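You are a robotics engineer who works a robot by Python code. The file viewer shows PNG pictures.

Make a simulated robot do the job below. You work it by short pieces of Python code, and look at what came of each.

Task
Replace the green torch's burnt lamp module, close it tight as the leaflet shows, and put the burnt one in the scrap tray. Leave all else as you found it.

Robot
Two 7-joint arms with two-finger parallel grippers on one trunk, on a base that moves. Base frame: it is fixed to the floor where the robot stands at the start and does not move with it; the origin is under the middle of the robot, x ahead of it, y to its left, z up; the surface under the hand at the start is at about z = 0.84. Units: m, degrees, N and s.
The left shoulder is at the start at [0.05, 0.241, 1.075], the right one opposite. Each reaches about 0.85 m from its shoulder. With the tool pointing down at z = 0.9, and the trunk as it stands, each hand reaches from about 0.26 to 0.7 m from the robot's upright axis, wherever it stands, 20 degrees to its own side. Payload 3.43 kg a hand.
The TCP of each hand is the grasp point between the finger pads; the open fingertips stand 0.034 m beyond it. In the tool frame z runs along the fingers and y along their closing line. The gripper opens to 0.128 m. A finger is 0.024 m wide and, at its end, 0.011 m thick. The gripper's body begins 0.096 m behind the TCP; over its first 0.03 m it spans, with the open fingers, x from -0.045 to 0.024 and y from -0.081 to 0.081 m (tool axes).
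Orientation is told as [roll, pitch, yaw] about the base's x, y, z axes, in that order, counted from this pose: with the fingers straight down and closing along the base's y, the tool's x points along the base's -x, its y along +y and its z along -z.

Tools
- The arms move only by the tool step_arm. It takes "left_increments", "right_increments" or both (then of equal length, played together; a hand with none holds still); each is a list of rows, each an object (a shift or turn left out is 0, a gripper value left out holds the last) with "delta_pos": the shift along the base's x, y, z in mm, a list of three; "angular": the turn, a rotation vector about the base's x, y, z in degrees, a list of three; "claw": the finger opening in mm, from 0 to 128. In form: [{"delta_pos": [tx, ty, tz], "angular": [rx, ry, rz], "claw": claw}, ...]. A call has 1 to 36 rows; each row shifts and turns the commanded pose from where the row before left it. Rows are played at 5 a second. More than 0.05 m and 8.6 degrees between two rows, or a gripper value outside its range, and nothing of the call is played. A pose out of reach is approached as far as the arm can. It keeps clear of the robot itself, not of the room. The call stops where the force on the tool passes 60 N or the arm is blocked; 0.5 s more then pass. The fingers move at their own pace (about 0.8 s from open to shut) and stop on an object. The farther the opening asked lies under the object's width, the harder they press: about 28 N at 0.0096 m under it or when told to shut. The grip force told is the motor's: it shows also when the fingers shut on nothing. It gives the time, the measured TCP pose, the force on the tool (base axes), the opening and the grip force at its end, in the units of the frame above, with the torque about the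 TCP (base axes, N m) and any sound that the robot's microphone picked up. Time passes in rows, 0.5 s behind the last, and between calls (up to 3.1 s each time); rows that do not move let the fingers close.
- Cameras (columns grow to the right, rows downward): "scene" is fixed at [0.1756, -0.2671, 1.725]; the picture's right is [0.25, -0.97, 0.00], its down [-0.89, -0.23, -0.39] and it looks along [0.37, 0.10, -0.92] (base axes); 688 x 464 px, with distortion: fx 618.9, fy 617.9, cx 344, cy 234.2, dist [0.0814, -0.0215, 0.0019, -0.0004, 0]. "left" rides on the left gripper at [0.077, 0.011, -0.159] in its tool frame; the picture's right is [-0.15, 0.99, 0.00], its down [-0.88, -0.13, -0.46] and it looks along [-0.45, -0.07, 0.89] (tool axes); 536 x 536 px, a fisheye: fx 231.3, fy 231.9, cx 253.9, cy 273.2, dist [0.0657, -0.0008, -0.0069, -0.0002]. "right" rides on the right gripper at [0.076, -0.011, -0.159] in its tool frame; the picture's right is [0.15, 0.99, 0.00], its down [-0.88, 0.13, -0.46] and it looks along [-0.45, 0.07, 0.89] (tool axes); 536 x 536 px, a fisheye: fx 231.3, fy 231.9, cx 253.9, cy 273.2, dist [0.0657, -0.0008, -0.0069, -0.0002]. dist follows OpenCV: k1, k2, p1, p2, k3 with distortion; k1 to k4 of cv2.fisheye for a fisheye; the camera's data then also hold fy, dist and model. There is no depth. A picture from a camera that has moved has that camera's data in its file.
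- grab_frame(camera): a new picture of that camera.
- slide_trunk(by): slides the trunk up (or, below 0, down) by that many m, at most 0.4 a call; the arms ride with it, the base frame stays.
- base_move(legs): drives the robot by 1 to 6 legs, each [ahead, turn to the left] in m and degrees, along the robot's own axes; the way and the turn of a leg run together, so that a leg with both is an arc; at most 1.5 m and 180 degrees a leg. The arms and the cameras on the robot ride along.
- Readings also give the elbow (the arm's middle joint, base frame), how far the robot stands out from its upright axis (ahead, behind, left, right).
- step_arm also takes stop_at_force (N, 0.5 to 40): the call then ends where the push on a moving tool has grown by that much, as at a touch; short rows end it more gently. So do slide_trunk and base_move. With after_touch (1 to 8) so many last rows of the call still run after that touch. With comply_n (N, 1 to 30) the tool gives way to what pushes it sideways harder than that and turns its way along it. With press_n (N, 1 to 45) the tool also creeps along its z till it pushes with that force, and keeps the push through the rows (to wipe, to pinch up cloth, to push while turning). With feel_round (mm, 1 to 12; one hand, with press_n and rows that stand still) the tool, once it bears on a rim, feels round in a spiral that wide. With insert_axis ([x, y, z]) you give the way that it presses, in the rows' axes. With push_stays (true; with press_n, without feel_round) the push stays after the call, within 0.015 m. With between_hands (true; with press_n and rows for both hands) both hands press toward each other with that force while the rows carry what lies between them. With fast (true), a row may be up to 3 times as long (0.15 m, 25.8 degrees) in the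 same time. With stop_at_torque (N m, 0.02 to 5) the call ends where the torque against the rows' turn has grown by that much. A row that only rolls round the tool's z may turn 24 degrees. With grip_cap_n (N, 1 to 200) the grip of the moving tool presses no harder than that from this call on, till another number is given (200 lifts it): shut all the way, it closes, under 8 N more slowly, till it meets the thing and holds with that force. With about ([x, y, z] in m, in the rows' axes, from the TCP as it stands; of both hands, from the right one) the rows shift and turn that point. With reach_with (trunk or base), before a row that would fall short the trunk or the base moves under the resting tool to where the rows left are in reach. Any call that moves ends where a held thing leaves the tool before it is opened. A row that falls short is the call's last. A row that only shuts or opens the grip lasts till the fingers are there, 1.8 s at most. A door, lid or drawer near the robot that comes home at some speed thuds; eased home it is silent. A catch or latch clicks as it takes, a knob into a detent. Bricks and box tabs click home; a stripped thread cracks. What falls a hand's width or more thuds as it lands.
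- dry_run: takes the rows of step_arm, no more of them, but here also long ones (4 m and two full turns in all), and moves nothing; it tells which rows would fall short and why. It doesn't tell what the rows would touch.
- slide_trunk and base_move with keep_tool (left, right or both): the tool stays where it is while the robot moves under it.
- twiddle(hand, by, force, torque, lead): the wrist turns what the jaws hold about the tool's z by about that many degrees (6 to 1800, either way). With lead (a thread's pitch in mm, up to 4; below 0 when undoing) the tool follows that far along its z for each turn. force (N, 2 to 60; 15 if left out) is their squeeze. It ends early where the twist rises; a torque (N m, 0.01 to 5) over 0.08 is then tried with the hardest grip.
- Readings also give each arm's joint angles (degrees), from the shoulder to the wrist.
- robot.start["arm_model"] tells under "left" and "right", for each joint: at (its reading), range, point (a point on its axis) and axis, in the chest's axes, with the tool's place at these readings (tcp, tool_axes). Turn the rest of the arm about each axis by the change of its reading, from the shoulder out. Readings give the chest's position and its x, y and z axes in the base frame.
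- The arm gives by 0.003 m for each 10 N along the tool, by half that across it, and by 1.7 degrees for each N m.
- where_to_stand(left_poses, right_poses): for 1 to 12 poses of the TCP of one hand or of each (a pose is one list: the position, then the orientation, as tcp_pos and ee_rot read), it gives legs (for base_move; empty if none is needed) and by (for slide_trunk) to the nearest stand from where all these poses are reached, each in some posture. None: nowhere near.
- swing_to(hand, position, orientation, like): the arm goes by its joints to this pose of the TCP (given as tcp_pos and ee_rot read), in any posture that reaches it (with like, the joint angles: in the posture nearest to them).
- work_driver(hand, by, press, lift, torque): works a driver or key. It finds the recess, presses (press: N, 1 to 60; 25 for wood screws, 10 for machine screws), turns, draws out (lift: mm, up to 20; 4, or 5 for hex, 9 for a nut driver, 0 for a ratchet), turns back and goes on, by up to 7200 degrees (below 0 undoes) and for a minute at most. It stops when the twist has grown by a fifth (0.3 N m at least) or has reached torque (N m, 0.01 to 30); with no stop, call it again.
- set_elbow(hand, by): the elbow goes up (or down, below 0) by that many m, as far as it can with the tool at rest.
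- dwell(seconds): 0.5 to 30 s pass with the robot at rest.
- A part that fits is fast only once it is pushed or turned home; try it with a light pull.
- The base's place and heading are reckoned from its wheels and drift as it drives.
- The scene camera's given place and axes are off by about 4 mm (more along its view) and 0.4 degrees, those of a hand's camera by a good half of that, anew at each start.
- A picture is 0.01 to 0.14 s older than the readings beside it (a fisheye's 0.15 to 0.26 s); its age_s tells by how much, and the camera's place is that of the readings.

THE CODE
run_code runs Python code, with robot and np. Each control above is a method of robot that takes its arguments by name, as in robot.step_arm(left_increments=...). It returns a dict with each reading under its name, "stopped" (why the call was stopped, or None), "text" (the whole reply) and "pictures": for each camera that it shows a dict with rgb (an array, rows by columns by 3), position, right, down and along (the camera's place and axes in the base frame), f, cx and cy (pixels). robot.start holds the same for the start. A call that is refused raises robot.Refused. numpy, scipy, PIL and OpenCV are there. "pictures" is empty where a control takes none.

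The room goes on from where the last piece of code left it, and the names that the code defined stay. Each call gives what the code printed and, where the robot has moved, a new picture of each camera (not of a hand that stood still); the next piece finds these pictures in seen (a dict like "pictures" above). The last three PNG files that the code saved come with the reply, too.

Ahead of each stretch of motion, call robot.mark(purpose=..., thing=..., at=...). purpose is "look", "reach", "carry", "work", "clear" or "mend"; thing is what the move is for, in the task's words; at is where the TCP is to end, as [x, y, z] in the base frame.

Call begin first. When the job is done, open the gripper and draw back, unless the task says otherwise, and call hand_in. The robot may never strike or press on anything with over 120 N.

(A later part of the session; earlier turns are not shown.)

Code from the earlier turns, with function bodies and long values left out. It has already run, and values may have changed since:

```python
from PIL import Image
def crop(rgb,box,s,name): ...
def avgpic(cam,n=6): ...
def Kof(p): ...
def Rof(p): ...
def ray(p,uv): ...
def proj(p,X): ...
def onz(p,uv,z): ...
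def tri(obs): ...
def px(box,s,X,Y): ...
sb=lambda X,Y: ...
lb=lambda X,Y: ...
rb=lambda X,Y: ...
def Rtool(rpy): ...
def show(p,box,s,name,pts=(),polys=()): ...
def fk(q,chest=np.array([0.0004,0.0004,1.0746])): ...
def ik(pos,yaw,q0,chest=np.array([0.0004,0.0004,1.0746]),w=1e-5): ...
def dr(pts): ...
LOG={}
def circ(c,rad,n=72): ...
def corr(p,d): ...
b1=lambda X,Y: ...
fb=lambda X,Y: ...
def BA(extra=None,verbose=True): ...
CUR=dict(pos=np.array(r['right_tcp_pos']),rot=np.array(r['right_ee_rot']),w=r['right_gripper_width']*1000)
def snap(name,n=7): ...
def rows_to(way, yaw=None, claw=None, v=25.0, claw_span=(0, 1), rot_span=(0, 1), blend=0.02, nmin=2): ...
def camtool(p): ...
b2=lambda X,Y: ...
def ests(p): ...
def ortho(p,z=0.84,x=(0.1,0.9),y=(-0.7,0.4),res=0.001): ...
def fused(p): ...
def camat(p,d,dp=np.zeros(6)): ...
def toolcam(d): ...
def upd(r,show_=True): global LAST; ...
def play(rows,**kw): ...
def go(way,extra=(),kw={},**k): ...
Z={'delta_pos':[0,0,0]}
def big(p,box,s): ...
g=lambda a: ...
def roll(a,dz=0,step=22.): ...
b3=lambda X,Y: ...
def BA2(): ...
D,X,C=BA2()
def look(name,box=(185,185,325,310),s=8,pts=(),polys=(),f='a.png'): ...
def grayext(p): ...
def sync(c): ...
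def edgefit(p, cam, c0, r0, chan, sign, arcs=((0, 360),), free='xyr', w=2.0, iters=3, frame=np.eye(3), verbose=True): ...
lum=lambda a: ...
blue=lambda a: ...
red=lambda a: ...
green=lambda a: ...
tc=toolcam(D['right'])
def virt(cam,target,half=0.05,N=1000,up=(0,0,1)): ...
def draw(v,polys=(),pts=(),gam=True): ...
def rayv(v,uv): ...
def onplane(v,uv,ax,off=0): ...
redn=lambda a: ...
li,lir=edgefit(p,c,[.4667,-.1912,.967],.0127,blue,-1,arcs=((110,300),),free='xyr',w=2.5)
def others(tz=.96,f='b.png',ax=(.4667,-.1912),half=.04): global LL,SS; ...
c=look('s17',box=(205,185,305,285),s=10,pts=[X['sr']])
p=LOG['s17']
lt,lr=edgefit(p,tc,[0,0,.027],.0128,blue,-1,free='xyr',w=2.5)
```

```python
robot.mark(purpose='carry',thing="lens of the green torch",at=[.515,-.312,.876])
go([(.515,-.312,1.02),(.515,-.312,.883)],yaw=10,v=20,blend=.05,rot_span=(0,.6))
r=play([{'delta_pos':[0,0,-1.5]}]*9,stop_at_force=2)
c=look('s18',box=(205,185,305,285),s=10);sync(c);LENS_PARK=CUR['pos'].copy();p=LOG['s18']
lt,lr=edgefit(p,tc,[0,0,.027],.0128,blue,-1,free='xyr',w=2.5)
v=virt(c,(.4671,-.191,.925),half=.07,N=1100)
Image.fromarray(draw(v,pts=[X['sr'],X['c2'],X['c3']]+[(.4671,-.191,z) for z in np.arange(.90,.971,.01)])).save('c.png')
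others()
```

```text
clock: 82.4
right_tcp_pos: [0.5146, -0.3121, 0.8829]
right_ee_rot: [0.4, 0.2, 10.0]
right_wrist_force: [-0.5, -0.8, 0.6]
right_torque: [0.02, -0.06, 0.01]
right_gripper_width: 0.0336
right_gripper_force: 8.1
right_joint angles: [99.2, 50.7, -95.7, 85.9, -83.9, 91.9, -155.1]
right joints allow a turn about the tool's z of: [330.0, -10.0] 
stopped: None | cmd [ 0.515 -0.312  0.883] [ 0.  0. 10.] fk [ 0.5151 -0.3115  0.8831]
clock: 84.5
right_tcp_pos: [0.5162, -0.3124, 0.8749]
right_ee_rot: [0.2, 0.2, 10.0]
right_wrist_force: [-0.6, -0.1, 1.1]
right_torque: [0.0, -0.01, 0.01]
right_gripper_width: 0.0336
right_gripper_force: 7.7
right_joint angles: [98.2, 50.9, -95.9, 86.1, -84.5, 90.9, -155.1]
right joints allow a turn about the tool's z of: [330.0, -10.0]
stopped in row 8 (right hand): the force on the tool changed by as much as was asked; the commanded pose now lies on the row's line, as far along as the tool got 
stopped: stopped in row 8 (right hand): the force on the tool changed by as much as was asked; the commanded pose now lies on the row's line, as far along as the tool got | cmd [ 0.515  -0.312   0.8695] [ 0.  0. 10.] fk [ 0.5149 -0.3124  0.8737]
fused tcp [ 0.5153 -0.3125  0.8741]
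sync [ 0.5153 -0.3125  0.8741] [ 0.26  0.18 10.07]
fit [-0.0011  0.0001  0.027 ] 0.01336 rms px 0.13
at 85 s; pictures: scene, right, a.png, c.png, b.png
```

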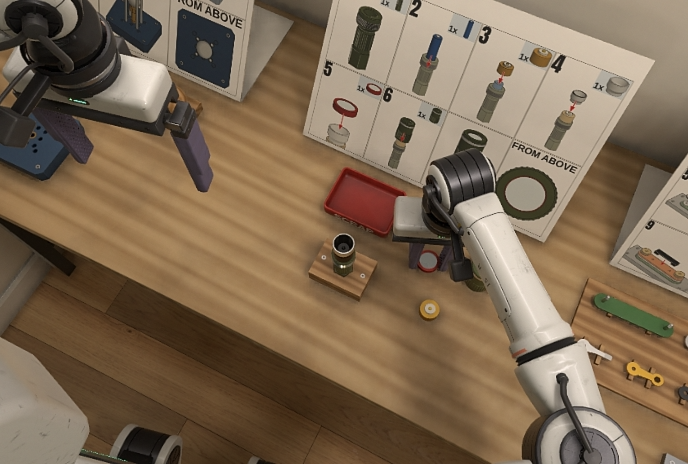

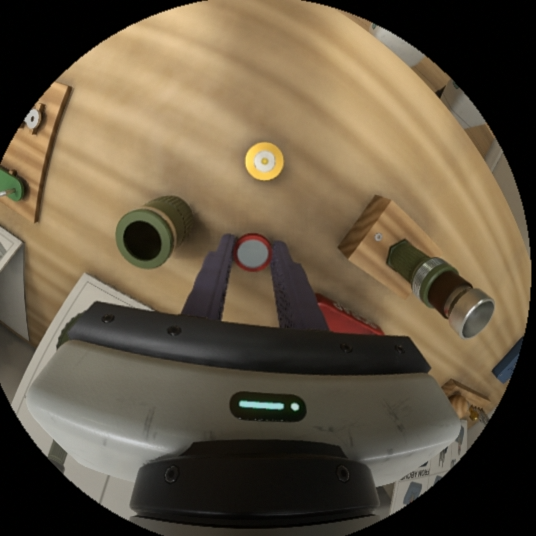

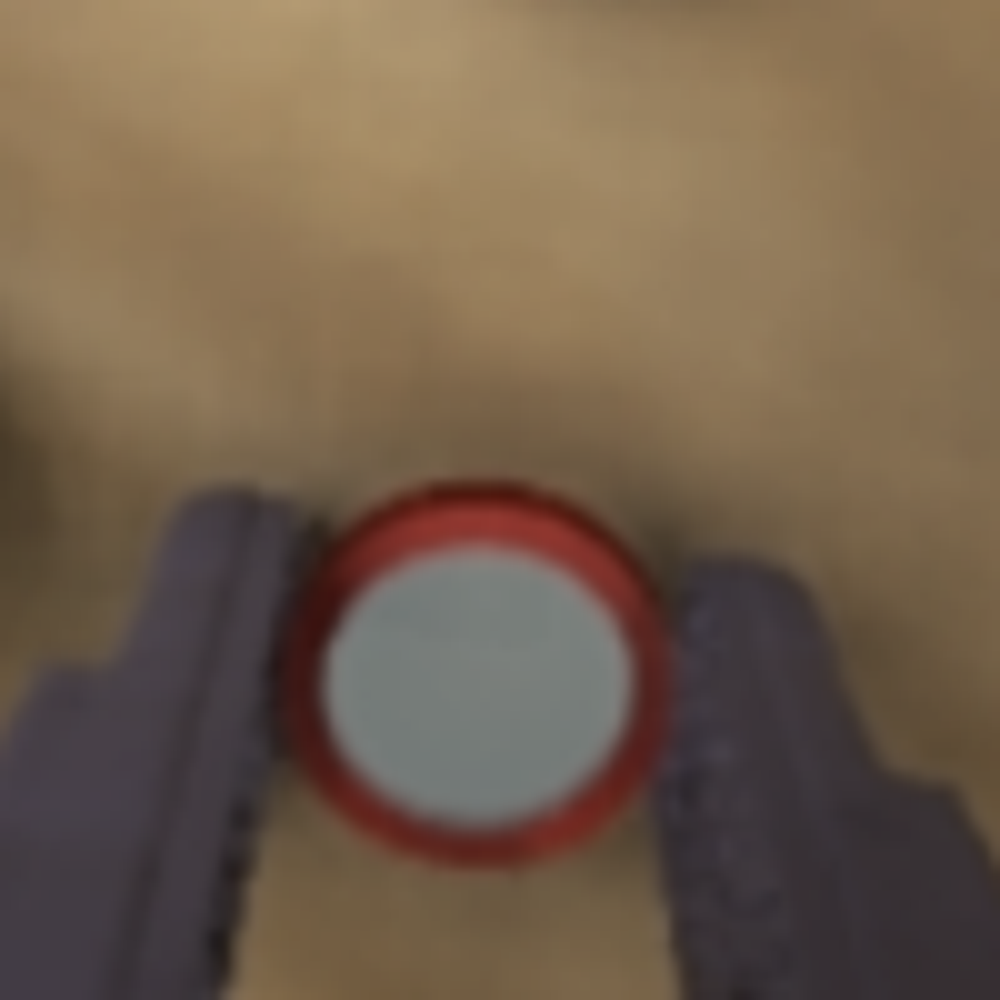

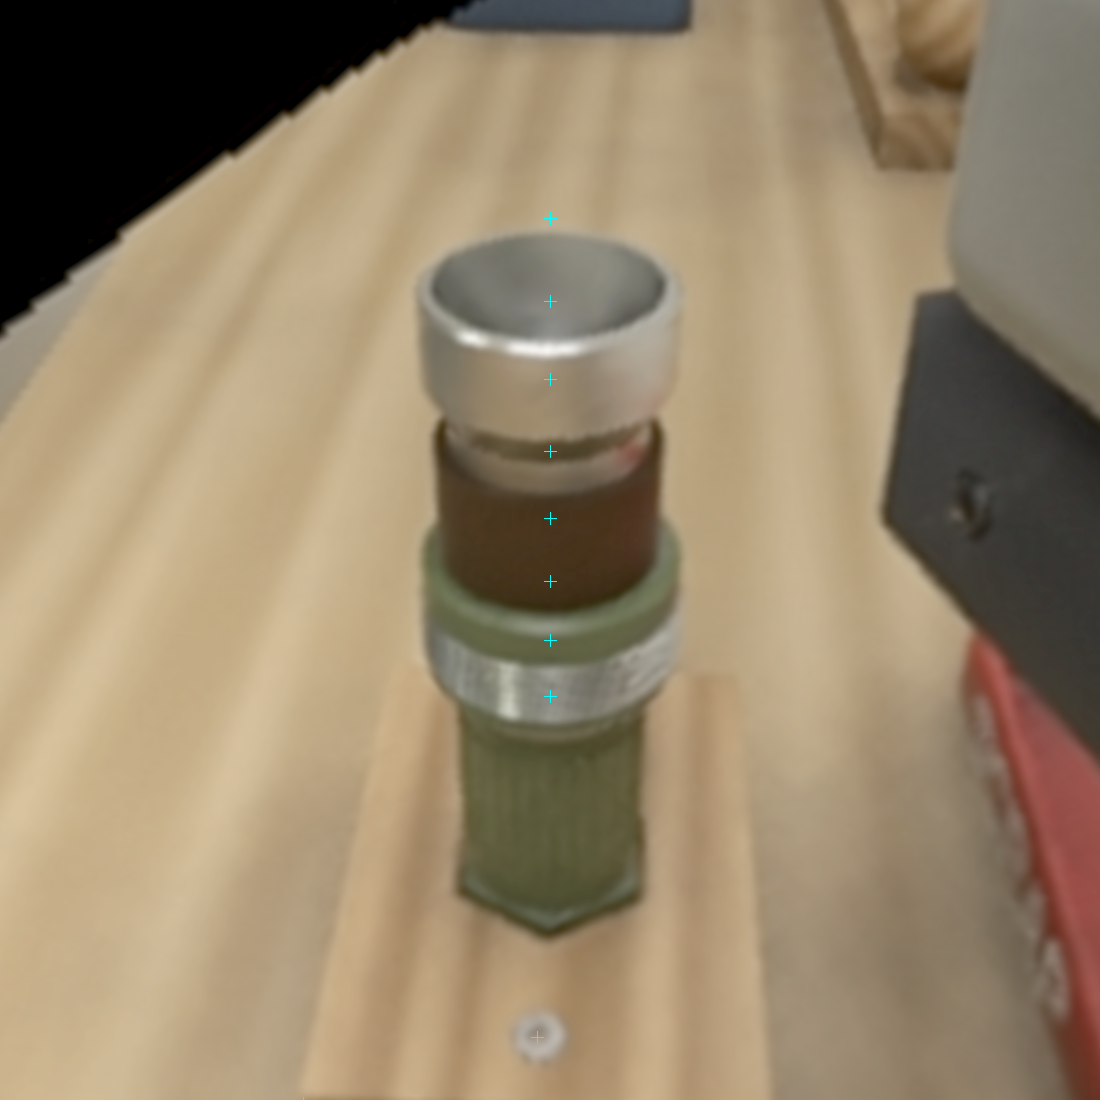

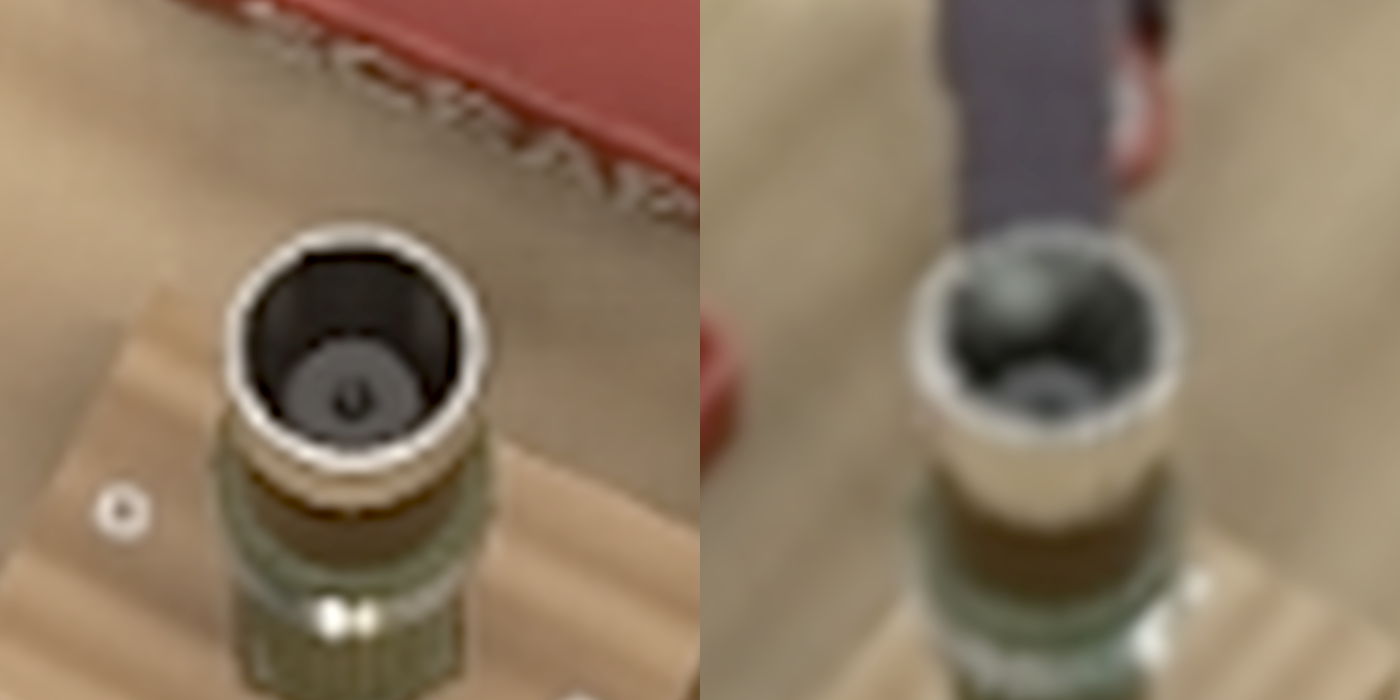

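```python
c18=c;v18=v
a=edgefit(SS,SS,[.467,-.1915,.9615],.013,lum,1,free='xyr',w=1.5)[0];b=edgefit(LL,LL,[.467,-.1915,.9615],.013,lum,1,free='xyr',w=1.5)[0]
d=edgefit(c18,c18,[.467,-.1915,.9615],.013,lum,1,free='xyzr',w=2)[0]
RT,e=tri([(SS,proj(SS,a)),(LL,proj(LL,b)),(c18,proj(c18,d))]);print(RT,e)
AX=RT[:2]
for n,y,rr in [('refl cyl bottom',440,.0148),('refl bottom',495,.012),('mod bottom',612,.0138),('body top',632,.0163)]:
    print(n,onplane(v,(550,y),AX,rr).round(4))
robot.mark(purpose='clear',thing="lens of the green torch",at=[.5153,-.3125,.8745])
play([{'claw':43,'delta_pos':[0,0,.2]},Z,Z])
robot.mark(purpose='reach',thing="reflector of the green torch",at=[float(RT[0]),float(RT[1]),.983])
go([(.5153,-.3125,1.02),(RT[0],RT[1],1.02),(RT[0],RT[1],1.002)],yaw=22,claw=40,claw_span=(.5,1),rot_span=(.4,.9),v=22,blend=.045,extra=[Z,Z])
c=look('s19');sync(c);p=LOG['s19']
li,lir=edgefit(p,c,RT,.013,lum,1,free='xyr',w=2.5)
show(p,(205,185,305,285),10,'a.png',[proj(c,X['sr'])],[proj(c,circ(li,lir))])
```

```text
fit [ 0.4666 -0.1915  0.9615] 0.0128 rms px 0.08
fit [ 0.4673 -0.1923  0.9615] 0.01231 rms px 0.12
fit [ 1.363   5.4536 -1.8503] 0.52379 rms px 0.22
[ 0.46666809 -0.19158927  0.96247588] [array([ 0.1, -0.3]), array([-0. , -0.2]), array([ 0. , -0.2])]
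refl cyl bottom [ 0.4647 -0.2063  0.9513]
refl bottom [ 0.4651 -0.2035  0.9422]
mod bottom [ 0.4648 -0.2053  0.9266]
body top [ 0.4644 -0.2077  0.9256]
clock: 85.7
right_tcp_pos: [0.5162, -0.3124, 0.8749]
right_ee_rot: [0.2, 0.2, 10.0]
right_wrist_force: [-0.2, 0.1, 0.2]
right_mean force: [0.06, -0.29, 0.11]
right_torque: [0.0, 0.0, -0.01]
right_gripper_width: 0.0433
right_gripper_force: 0.1
right_joint angles: [98.2, 50.9, -95.9, 86.1, -84.5, 90.9, -155.1]
right joints allow a turn about the tool's z of: [330.0, -10.0] 
stopped: None | cmd [ 0.5153 -0.3125  0.8743] [ 0.3  0.2 10.1] fk [ 0.515  -0.3124  0.8737]
clock: 88.8
right_tcp_pos: [0.4656, -0.19, 1.0028]
right_ee_rot: [0.1, 0.1, 22.1]
right_wrist_force: [-0.5, -0.1, 0.2]
right_mean force: [-0.51, -0.31, -0.19]
right_torque: [0.0, -0.01, 0.0]
right_gripper_width: 0.0405
right_gripper_force: 0.0
right_joint angles: [109.6, 39.0, -87.6, 92.7, -73.6, 103.7, -145.9]
right joints allow a turn about the tool's z of: [340.0, -20.0] 
stopped: None | cmd [ 0.4667 -0.1916  1.002 ] [ 0.  0. 22.] fk [ 0.4662 -0.1903  1.0016]
fused tcp [ 0.4663 -0.1905  1.0019]
sync [ 0.4663 -0.1905  1.0019] [1.200e-01 1.000e-02 2.202e+01]
fit [ 0.4662 -0.1922  0.9625] 0.01273 rms px 0.22
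at 89 s; pictures: scene, right, a.png
```

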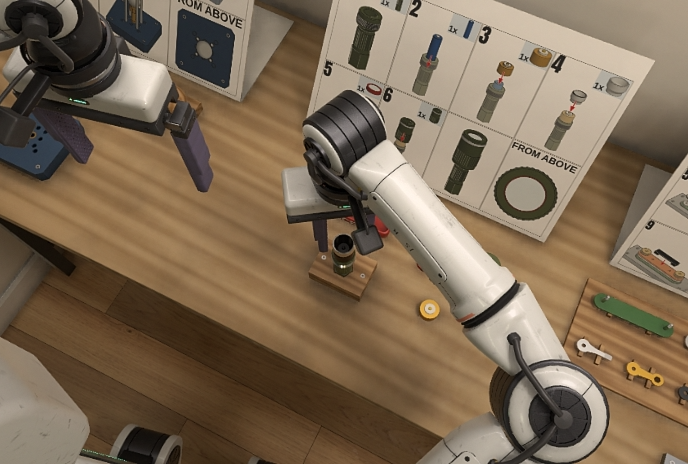

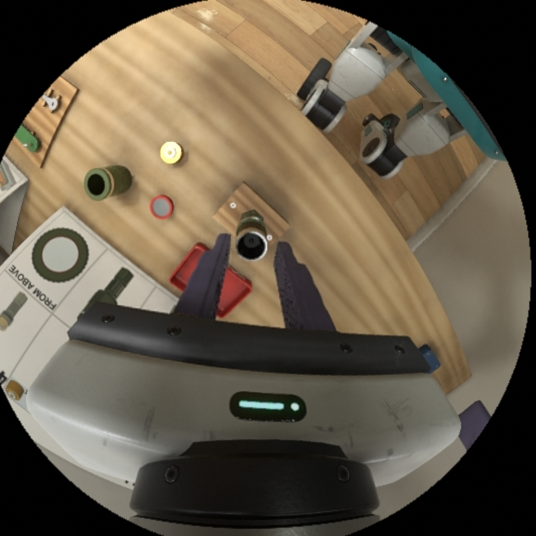

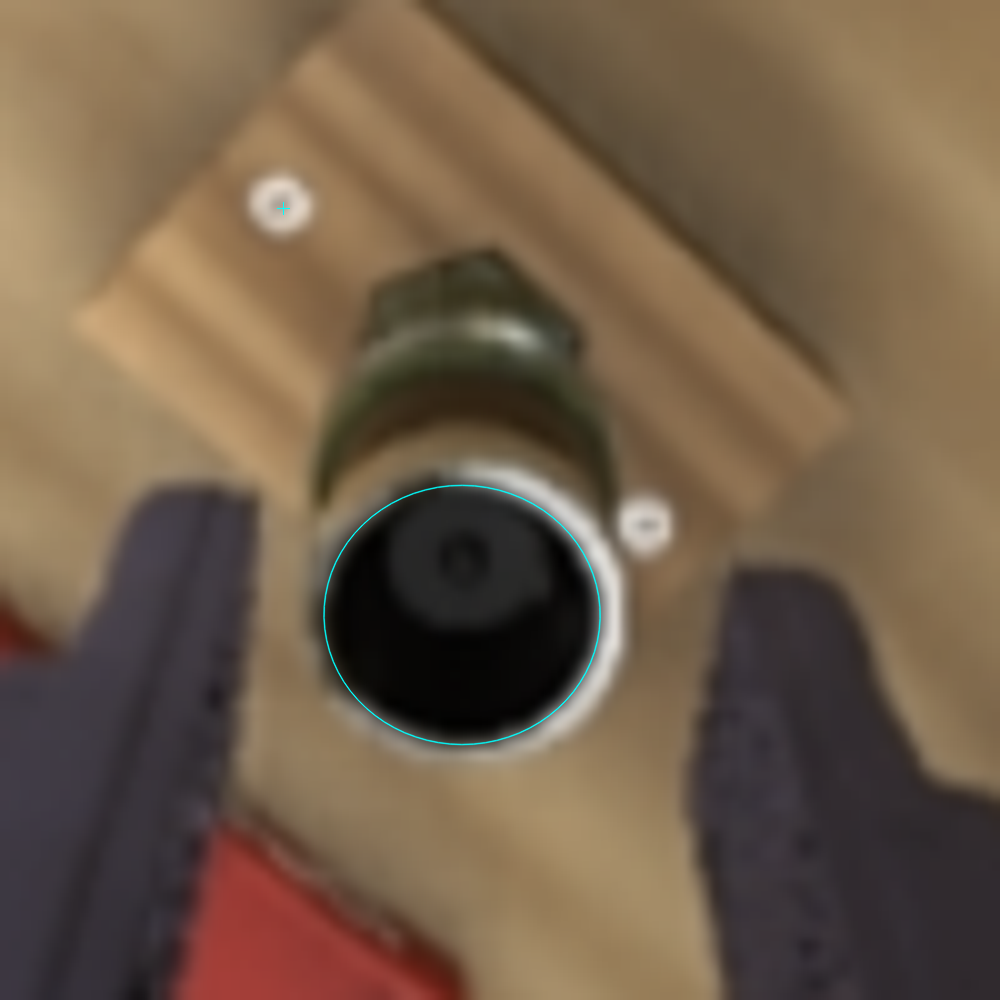

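```python
go([(.4666,-.1917,.9835)],yaw=22,v=6,claw=35,extra=[Z,{'claw':0},Z,Z],kw=dict(grip_cap_n=8))
c=look('s20',box=(205,185,305,285),s=10,pts=[X['sr']],f='c.png');sync(c);p=LOG['s20'];REFL_PICK=CUR['pos'].copy()
lt,lr=edgefit(p,tc,[0,0,.021],.0128,lum,1,free='xyr',w=2.5)
assert 0.027<LAST['right_gripper_width']<0.031
robot.mark(purpose='carry',thing="reflector of the green torch",at=[.43,-.40,.881])
r=play([{'delta_pos':[0,0,3]}]+[{'delta_pos':[0,0,5]}]*4+[Z,Z],stop_at_force=1.5)
c=look('s21',box=(205,185,305,285),s=10,pts=[X['sr']]);sync(c);p=LOG['s21']
lt,lr=edgefit(p,tc,[0,0,.021],.0128,lum,1,free='xyr',w=2.5)
others(tz=.955,half=.05)
```

```text
clock: 91.4
right_tcp_pos: [0.4661, -0.1921, 0.9829]
right_ee_rot: [-0.2, 0.1, 21.9]
right_wrist_force: [-0.4, 0.0, -0.7]
right_mean force: [0.06, -0.24, 0.03]
right_torque: [0.01, 0.0, 0.0]
right_gripper_width: 0.0293
right_gripper_force: 7.8
right_joint angles: [108.4, 39.9, -89.1, 94.5, -74.8, 101.5, -145.7]
right joints allow a turn about the tool's z of: [340.0, -20.0] 
stopped: None | cmd [ 0.4666 -0.1917  0.9835] [ 0.  0. 22.] fk [ 0.4663 -0.193   0.9839]
fused tcp [ 0.4666 -0.1928  0.9835]
sync [ 0.4666 -0.1928  0.9835] [-0.15  0.08 21.96]
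fit [0.0007 0.0002 0.021 ] 0.01304 rms px 0.32
clock: 93.0
right_tcp_pos: [0.4677, -0.1928, 1.0074]
right_ee_rot: [-0.2, 0.1, 21.9]
right_wrist_force: [0.0, -0.2, -0.1]
right_mean force: [-0.09, -0.45, 0.02]
right_torque: [0.01, 0.0, -0.01]
right_gripper_width: 0.0293
right_gripper_force: 7.8
right_joint angles: [110.3, 38.8, -87.8, 92.1, -73.4, 104.1, -146.3]
right joints allow a turn about the tool's z of: [340.0, -20.0] 
stopped: None | cmd [ 0.4666 -0.1928  1.0065] [-0.1  0.1 22. ] fk [ 0.4672 -0.1925  1.0074]
fused tcp [ 0.4675 -0.1925  1.0072]
sync [ 0.4675 -0.1925  1.0072] [-0.14  0.03 21.97]
fit [ 0.0008 -0.0002  0.021 ] 0.01337 rms px 0.79
at 93 s; pictures: scene, right, c.png, a.png, b.png
```

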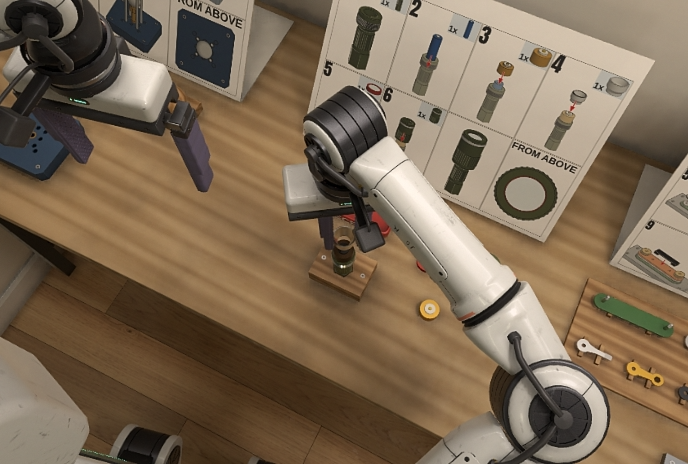

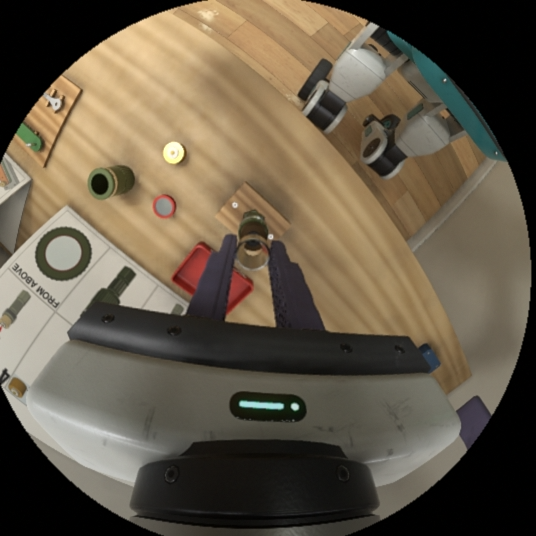

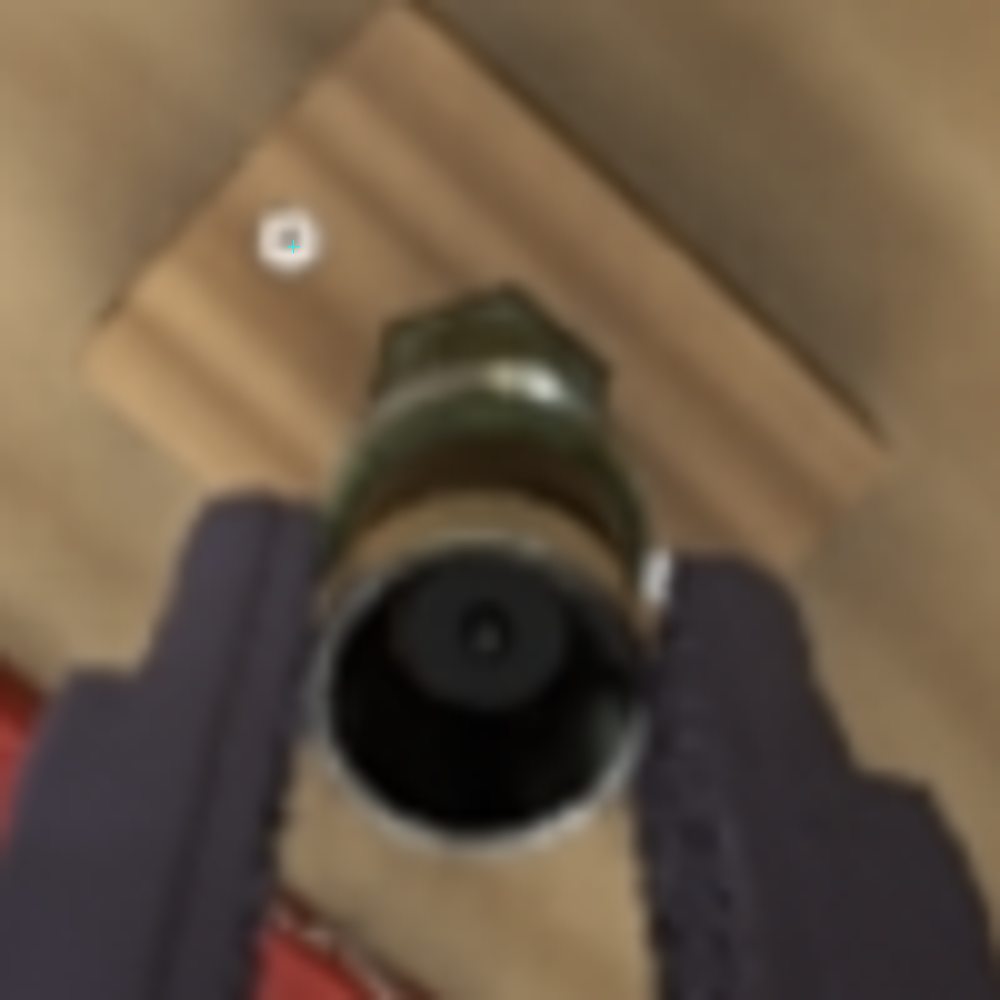

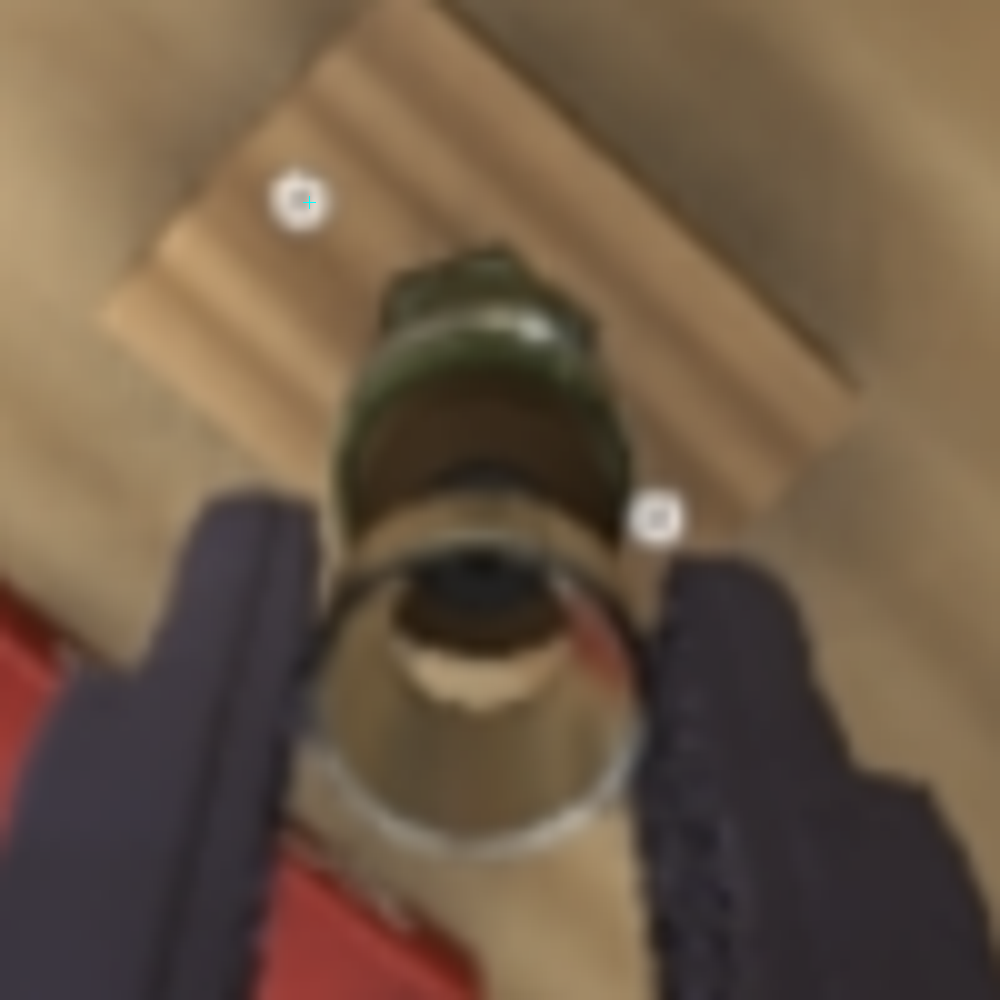

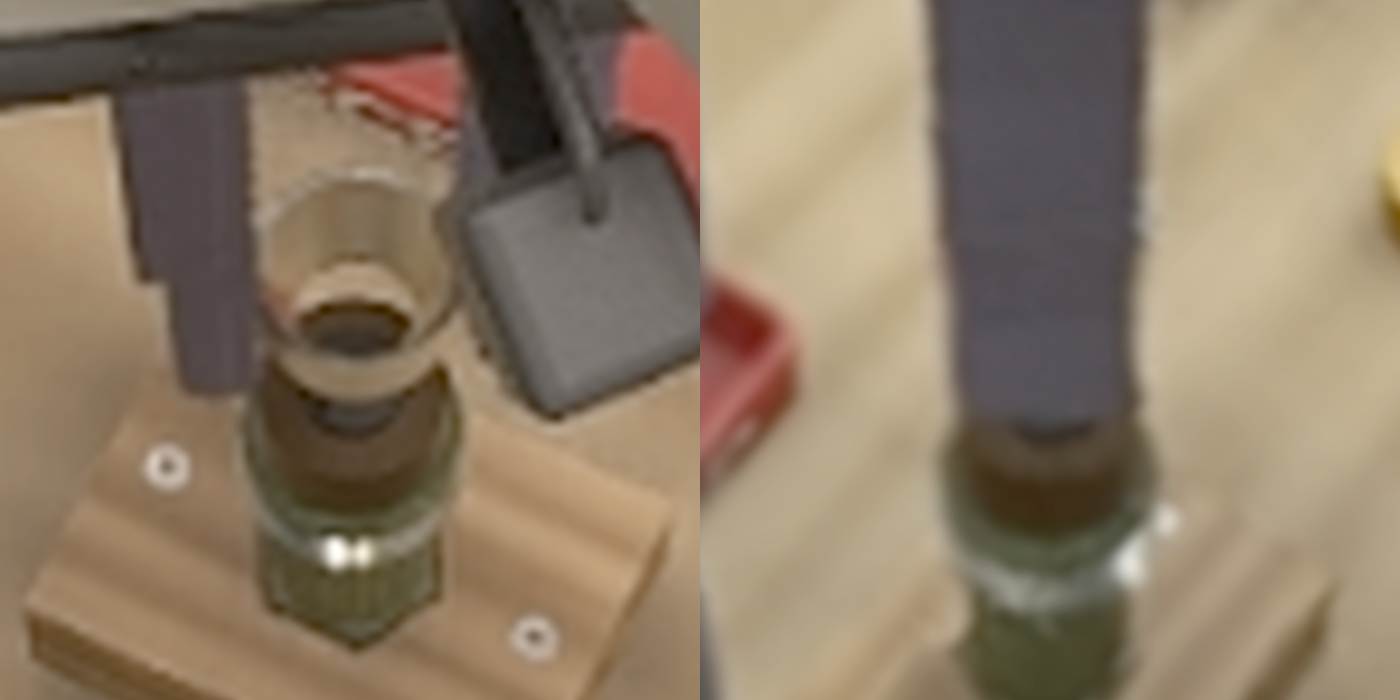

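```python
robot.mark(purpose='carry',thing="reflector of the green torch",at=[.388,-.28,.881])
go([(.388,-.28,1.008),(.388,-.28,.888)],yaw=10,v=20,blend=.05,rot_span=(0,.6))
r=play([{'delta_pos':[0,0,-1.5]}]*9,stop_at_force=2)
c=look('s22',box=(205,185,305,285),s=10);sync(c);REFL_PARK=CUR['pos'].copy();p=LOG['s22']
v=virt(c,(.4671,-.191,.915),half=.06,N=1000)
Image.fromarray(draw(v,pts=[X['sr'],X['c2'],X['c3']]+[(.4671,-.191,z) for z in np.arange(.90,.951,.01)])).save('c.png')
others(tz=.94)
```

```text
clock: 95.6
right_tcp_pos: [0.3865, -0.2793, 0.8867]
right_ee_rot: [-0.3, -0.2, 10.1]
right_wrist_force: [-0.2, -0.3, -0.3]
right_torque: [0.03, -0.01, 0.02]
right_gripper_width: 0.0293
right_gripper_force: 7.7
right_joint angles: [102.4, 64.6, -95.1, 119.7, -82.6, 92.8, -135.1]
right joints allow a turn about the tool's z of: [310.0, -30.0] 
stopped: None | cmd [ 0.388 -0.28   0.888] [ 0.  0. 10.] fk [ 0.3867 -0.2794  0.886 ]
clock: 97.3
right_tcp_pos: [0.3871, -0.2799, 0.8806]
right_ee_rot: [-0.2, -0.2, 10.1]
right_wrist_force: [-0.8, -0.1, 0.0]
right_torque: [0.02, 0.0, -0.01]
right_gripper_width: 0.0293
right_gripper_force: 7.8
right_joint angles: [101.8, 64.7, -95.2, 119.9, -83.2, 92.2, -135.1]
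right joints allow a turn about the tool's z of: [300.0, -30.0]
stopped in row 6 (right hand): the force on the tool changed by as much as was asked; the commanded pose now lies on the row's line, as far along as the tool got 
stopped: stopped in row 6 (right hand): the force on the tool changed by as much as was asked; the commanded pose now lies on the row's line, as far along as the tool got | cmd [ 0.388  -0.28    0.8745] [ 0.  0. 10.] fk [ 0.3869 -0.279   0.8817]
fused tcp [ 0.3871 -0.2793  0.8813]
sync [ 0.3871 -0.2793  0.8813] [-0.18 -0.18 10.19]
at 97 s; pictures: scene, right, a.png, c.png, b.png
```

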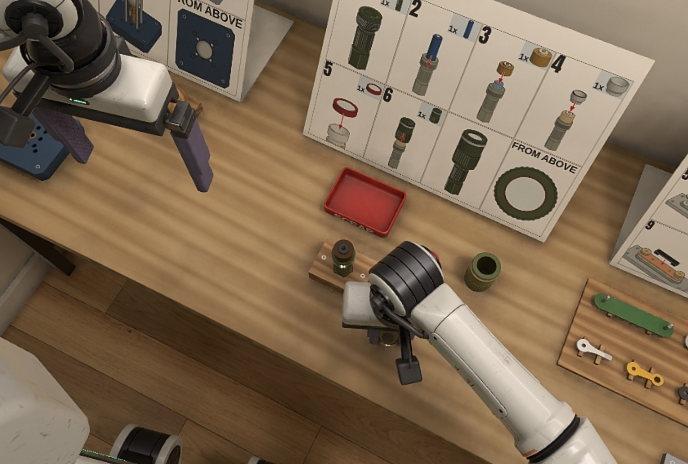

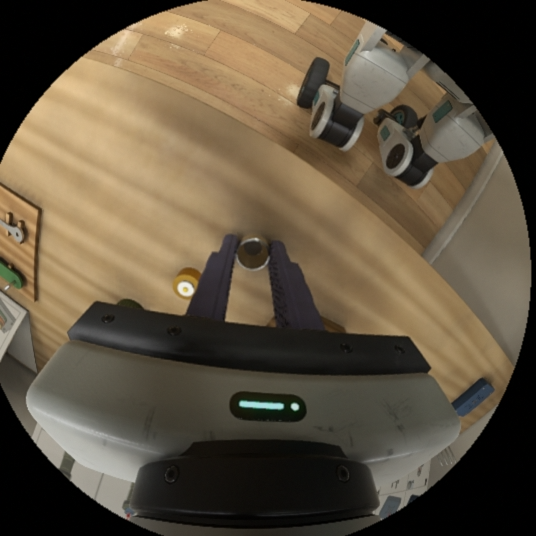

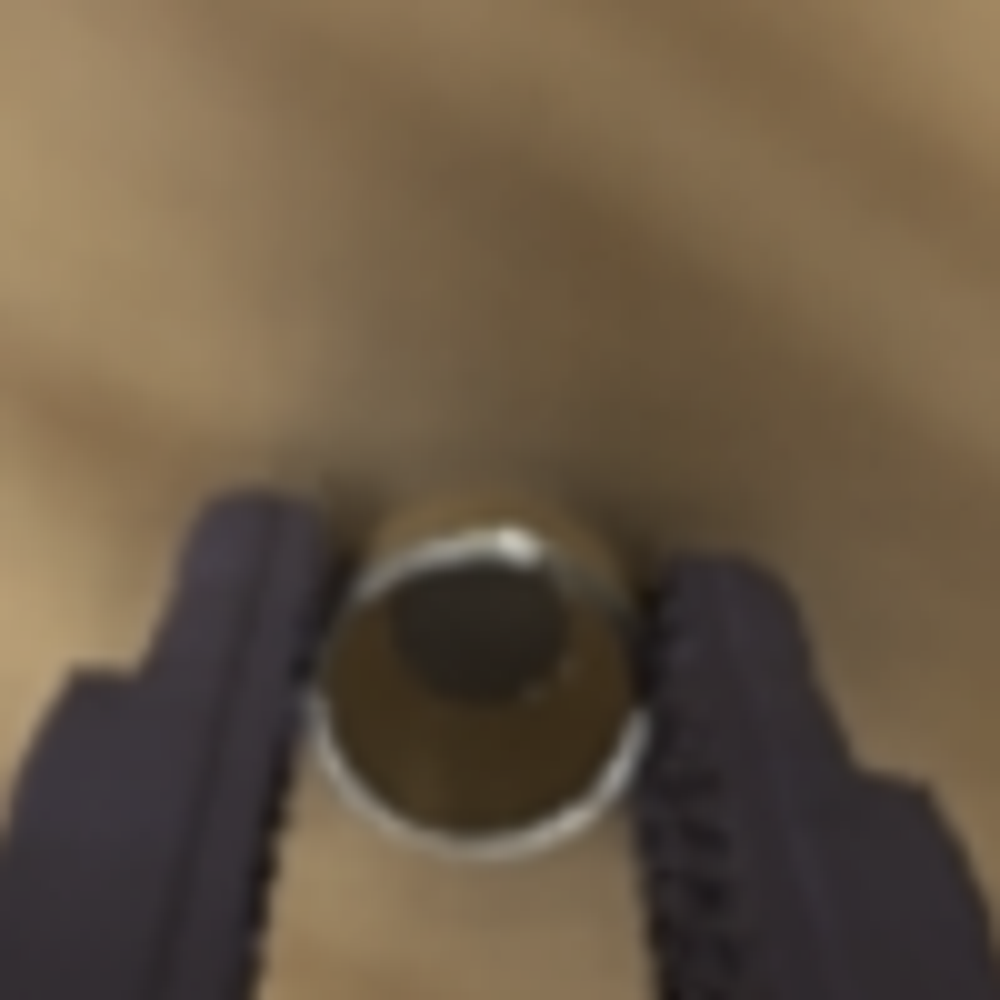

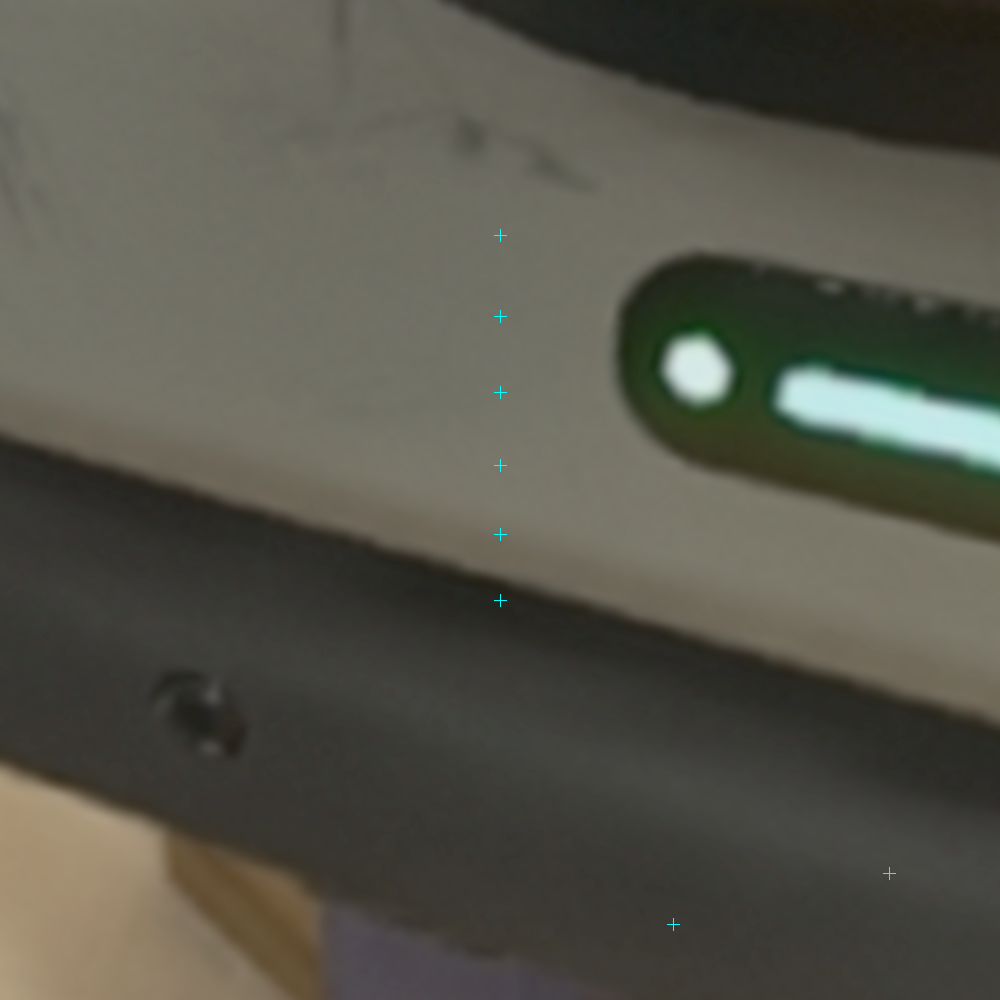

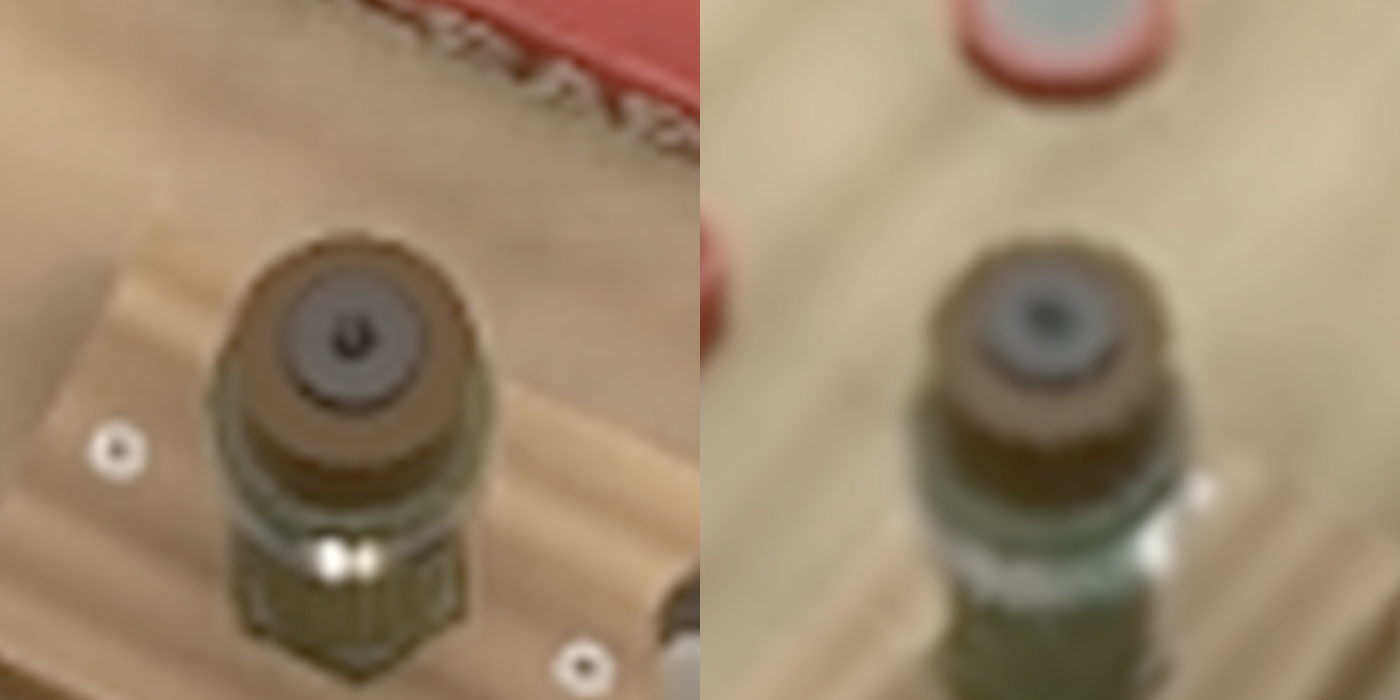

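```python
SS_old,LL_old=SS,LL
robot.mark(purpose='clear',thing="reflector of the green torch",at=[.3871,-.2793,.881])
play([{'claw':39,'delta_pos':[0,0,-.2]},Z,Z])
robot.mark(purpose='reach',thing="burnt lamp module",at=[.4668,-.1915,.963])
go([(.3871,-.2793,1.003),(.4668,-.1915,1.003),(.4668,-.1915,.985)],yaw=22,rot_span=(.4,.9),v=22,blend=.045,extra=[Z,Z])
c=look('s23');sync(c);p=LOG['s23']
li,lir=edgefit(p,c,[.4668,-.1915,.942],.0138,lum,1,arcs=((-50,100),),free='xy',w=2.5)
show(p,(205,185,305,285),10,'a.png',[proj(c,X['sr']),proj(c,X['sl'])],[proj(c,circ(li,lir))])
```

```text
clock: 98.4
right_tcp_pos: [0.3871, -0.28, 0.8806]
right_ee_rot: [-0.2, -0.2, 10.1]
right_wrist_force: [0.6, -0.2, -0.8]
right_mean force: [0.12, -0.01, 0.23]
right_torque: [0.0, -0.01, 0.02]
right_gripper_width: 0.0394
right_gripper_force: 0.0
right_joint angles: [101.7, 64.7, -95.2, 119.9, -83.2, 92.2, -135.1]
right joints allow a turn about the tool's z of: [300.0, -30.0] 
stopped: None | cmd [ 0.3871 -0.2793  0.8811] [-0.2 -0.2 10.2] fk [ 0.3866 -0.279   0.8812]
clock: 101.1
right_tcp_pos: [0.4682, -0.1917, 0.9862]
right_ee_rot: [-0.1, -0.1, 22.0]
right_wrist_force: [-0.3, -0.2, 0.3]
right_mean force: [0.09, -0.07, -0.31]
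right_torque: [0.0, 0.03, 0.0]
right_gripper_width: 0.0394
right_gripper_force: 0.0
right_joint angles: [108.5, 39.5, -88.8, 94.0, -74.7, 101.8, -145.7]
right joints allow a turn about the tool's z of: [340.0, -20.0] 
stopped: None | cmd [ 0.4668 -0.1915  0.985 ] [ 0.  0. 22.] fk [ 0.4681 -0.1906  0.985 ]
fused tcp [ 0.4678 -0.1909  0.9856]
sync [ 0.4678 -0.1909  0.9856] [-0.1  -0.03 21.99]
fit [ 0.4662 -0.1928  0.942 ] 0.0138 rms px 0.06
at 101 s; pictures: scene, right, a.png
```

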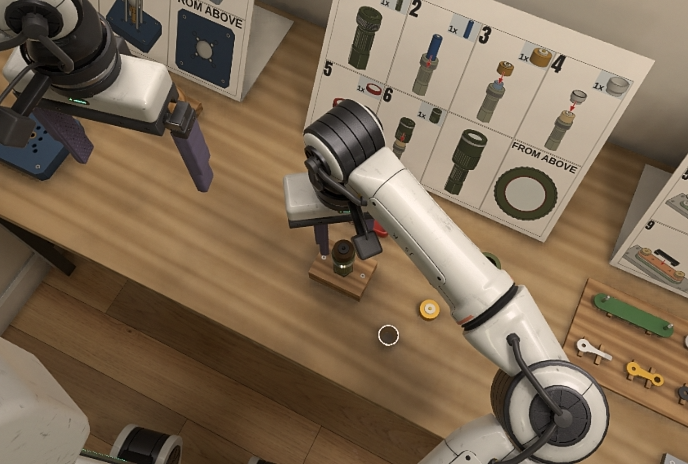

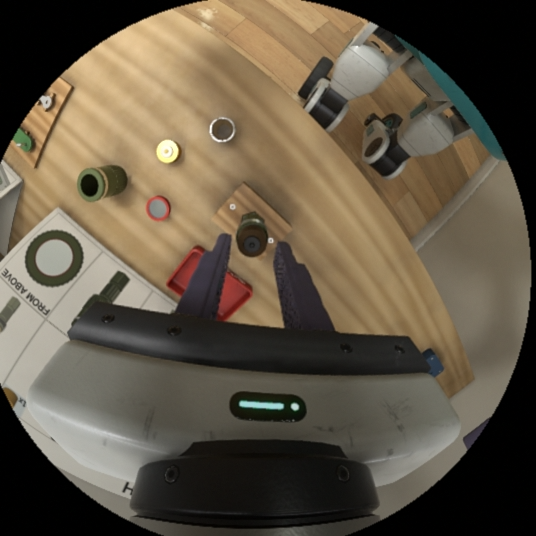

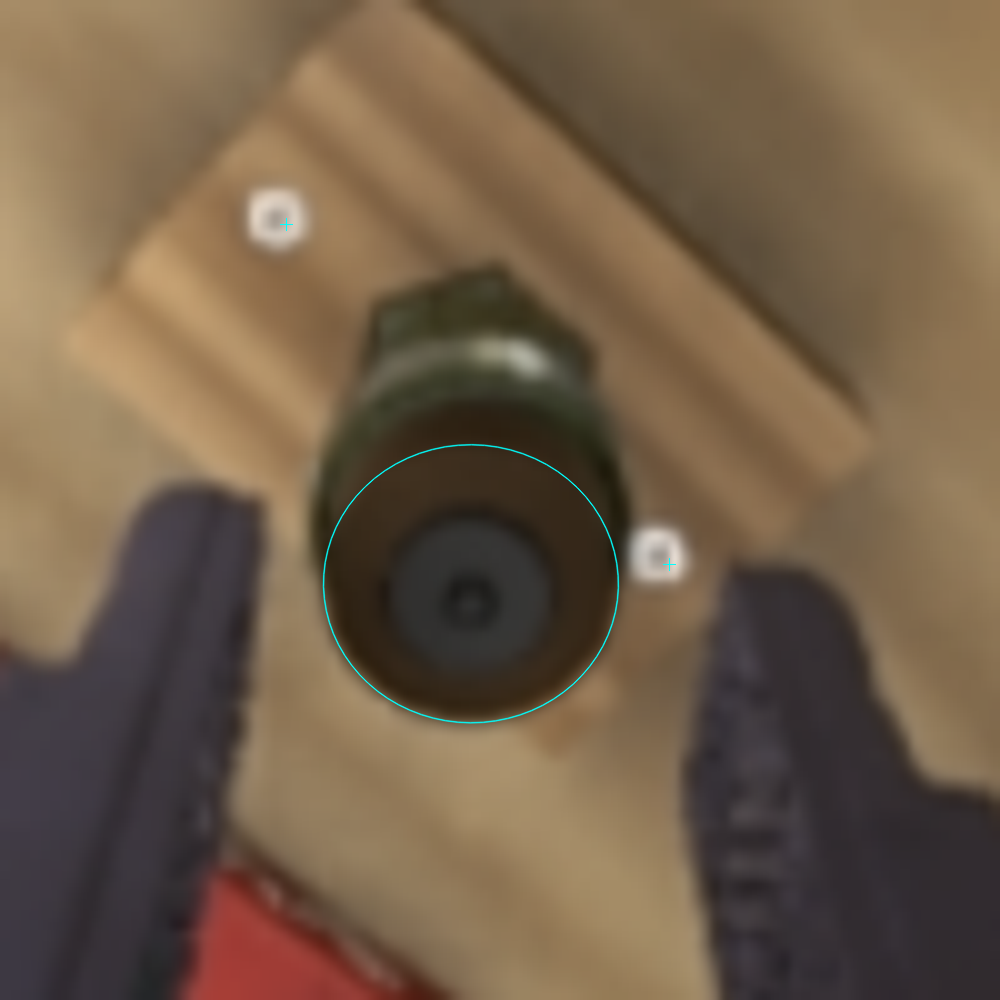

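```python
def screwpos(c,Xp):
    uv=proj(c,Xp);im=c['rgb'][...,2].astype(float);rad=.0042*231/np.linalg.norm(Xp-c['position'])+1.0
    yy,xx=np.mgrid[0:536,0:536]
    for it in range(6):
        m=(xx-uv[0])**2+(yy-uv[1])**2<rad**2;w=np.clip(im-125,0,45)*m
        if w.sum()<50:return None
        uv=np.array([(w*xx).sum(),(w*yy).sum()])/w.sum()
    return uv
def refine(c,name):
    uv=screwpos(c,X['sr'])
    if uv is None:return c
    d=X['sr']-onz(c,uv,X['sr'][2]);print('screw correction mm',(d*1000).round(2))
    return camat(LOG[name],D['right'],np.r_[d*.9,0,0,0])
for n in ('s12','s15','s16','s19','s20','s23'):print(n,refine(camat(LOG[n],D['right']),n)['tcp'].round(4))
go([(.4664,-.1927,.9637)],yaw=22,v=6,claw=34,extra=[Z,{'claw':0},Z,Z],kw=dict(grip_cap_n=10))
c=refine(look('s24',box=(205,185,305,285),s=10,pts=[X['sr']],f='c.png'),'s24');sync(c);p=LOG['s24'];MOD_PICK=CUR['pos'].copy()
lt,lr=edgefit(p,tc,[0,0,.0215],.0138,lum,1,arcs=((125,236),),free='xy',w=2.5)
assert 0.025<LAST['right_gripper_width']<0.030
robot.mark(purpose='carry',thing="burnt lamp module",at=[.59,-.195,.88])
r=play([{'delta_pos':[0,0,3]}]+[{'delta_pos':[0,0,5]}]*5+[Z,Z],stop_at_force=1.5)
c=refine(look('s25',box=(205,185,305,285),s=10,pts=[X['sr']]),'s25');sync(c);p=LOG['s25']
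others(tz=.945,half=.05)
```

```text
screw correction mm [0.25 0.2  0.  ]
s12 [ 0.4675 -0.1909  0.9755]
screw correction mm [0.31 0.22 0.  ]
s15 [ 0.4681 -0.19    1.0084]
screw correction mm [0.42 0.67 0.  ]
s16 [ 0.4658 -0.1911  0.9922]
screw correction mm [0.44 0.46 0.  ]
s19 [ 0.4667 -0.19    1.0019]
screw correction mm [0.32 0.78 0.  ]
s20 [ 0.4668 -0.1921  0.9835]
screw correction mm [0.23 1.36 0.  ]
s23 [ 0.468  -0.1897  0.9856]
clock: 103.4
right_tcp_pos: [0.4654, -0.1933, 0.9638]
right_ee_rot: [0.6, -0.1, 21.9]
right_wrist_force: [-0.1, 0.4, -0.7]
right_mean force: [-0.28, 0.16, -0.14]
right_torque: [0.02, -0.01, -0.02]
right_gripper_width: 0.0272
right_gripper_force: 7.9
right_joint angles: [106.2, 41.4, -89.3, 96.5, -76.1, 99.5, -145.5]
right joints allow a turn about the tool's z of: [330.0, -20.0] 
stopped: None | cmd [ 0.4664 -0.1927  0.9637] [ 0.  0. 22.] fk [ 0.4654 -0.1944  0.9631]
fused tcp [ 0.4652 -0.1943  0.9636]
screw correction mm [0.23 0.79 0.  ]
sync [ 0.4654 -0.1936  0.9636] [ 0.53 -0.12 21.93]
fit [-0.0022  0.0002  0.0215] 0.0138 rms px 0.1
clock: 105.2
right_tcp_pos: [0.4655, -0.1933, 0.9919]
right_ee_rot: [0.6, -0.1, 21.9]
right_wrist_force: [-0.2, 0.5, -0.8]
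right_mean force: [0.18, -0.09, -0.58]
right_torque: [-0.02, 0.05, -0.01]
right_gripper_width: 0.0272
right_gripper_force: 8.0
right_joint angles: [108.5, 40.1, -87.7, 94.0, -74.3, 102.6, -145.9]
right joints allow a turn about the tool's z of: [340.0, -20.0] 
stopped: None | cmd [ 0.4654 -0.1936  0.9916] [ 0.5 -0.1 21.9] fk [ 0.4662 -0.1931  0.991 ]
fused tcp [ 0.466  -0.1931  0.9914]
screw correction mm [-0.    0.74  0.  ]
sync [ 0.466  -0.1925  0.9914] [ 0.5  -0.13 21.96]
at 105 s; pictures: scene, right, c.png, a.png, b.png
```

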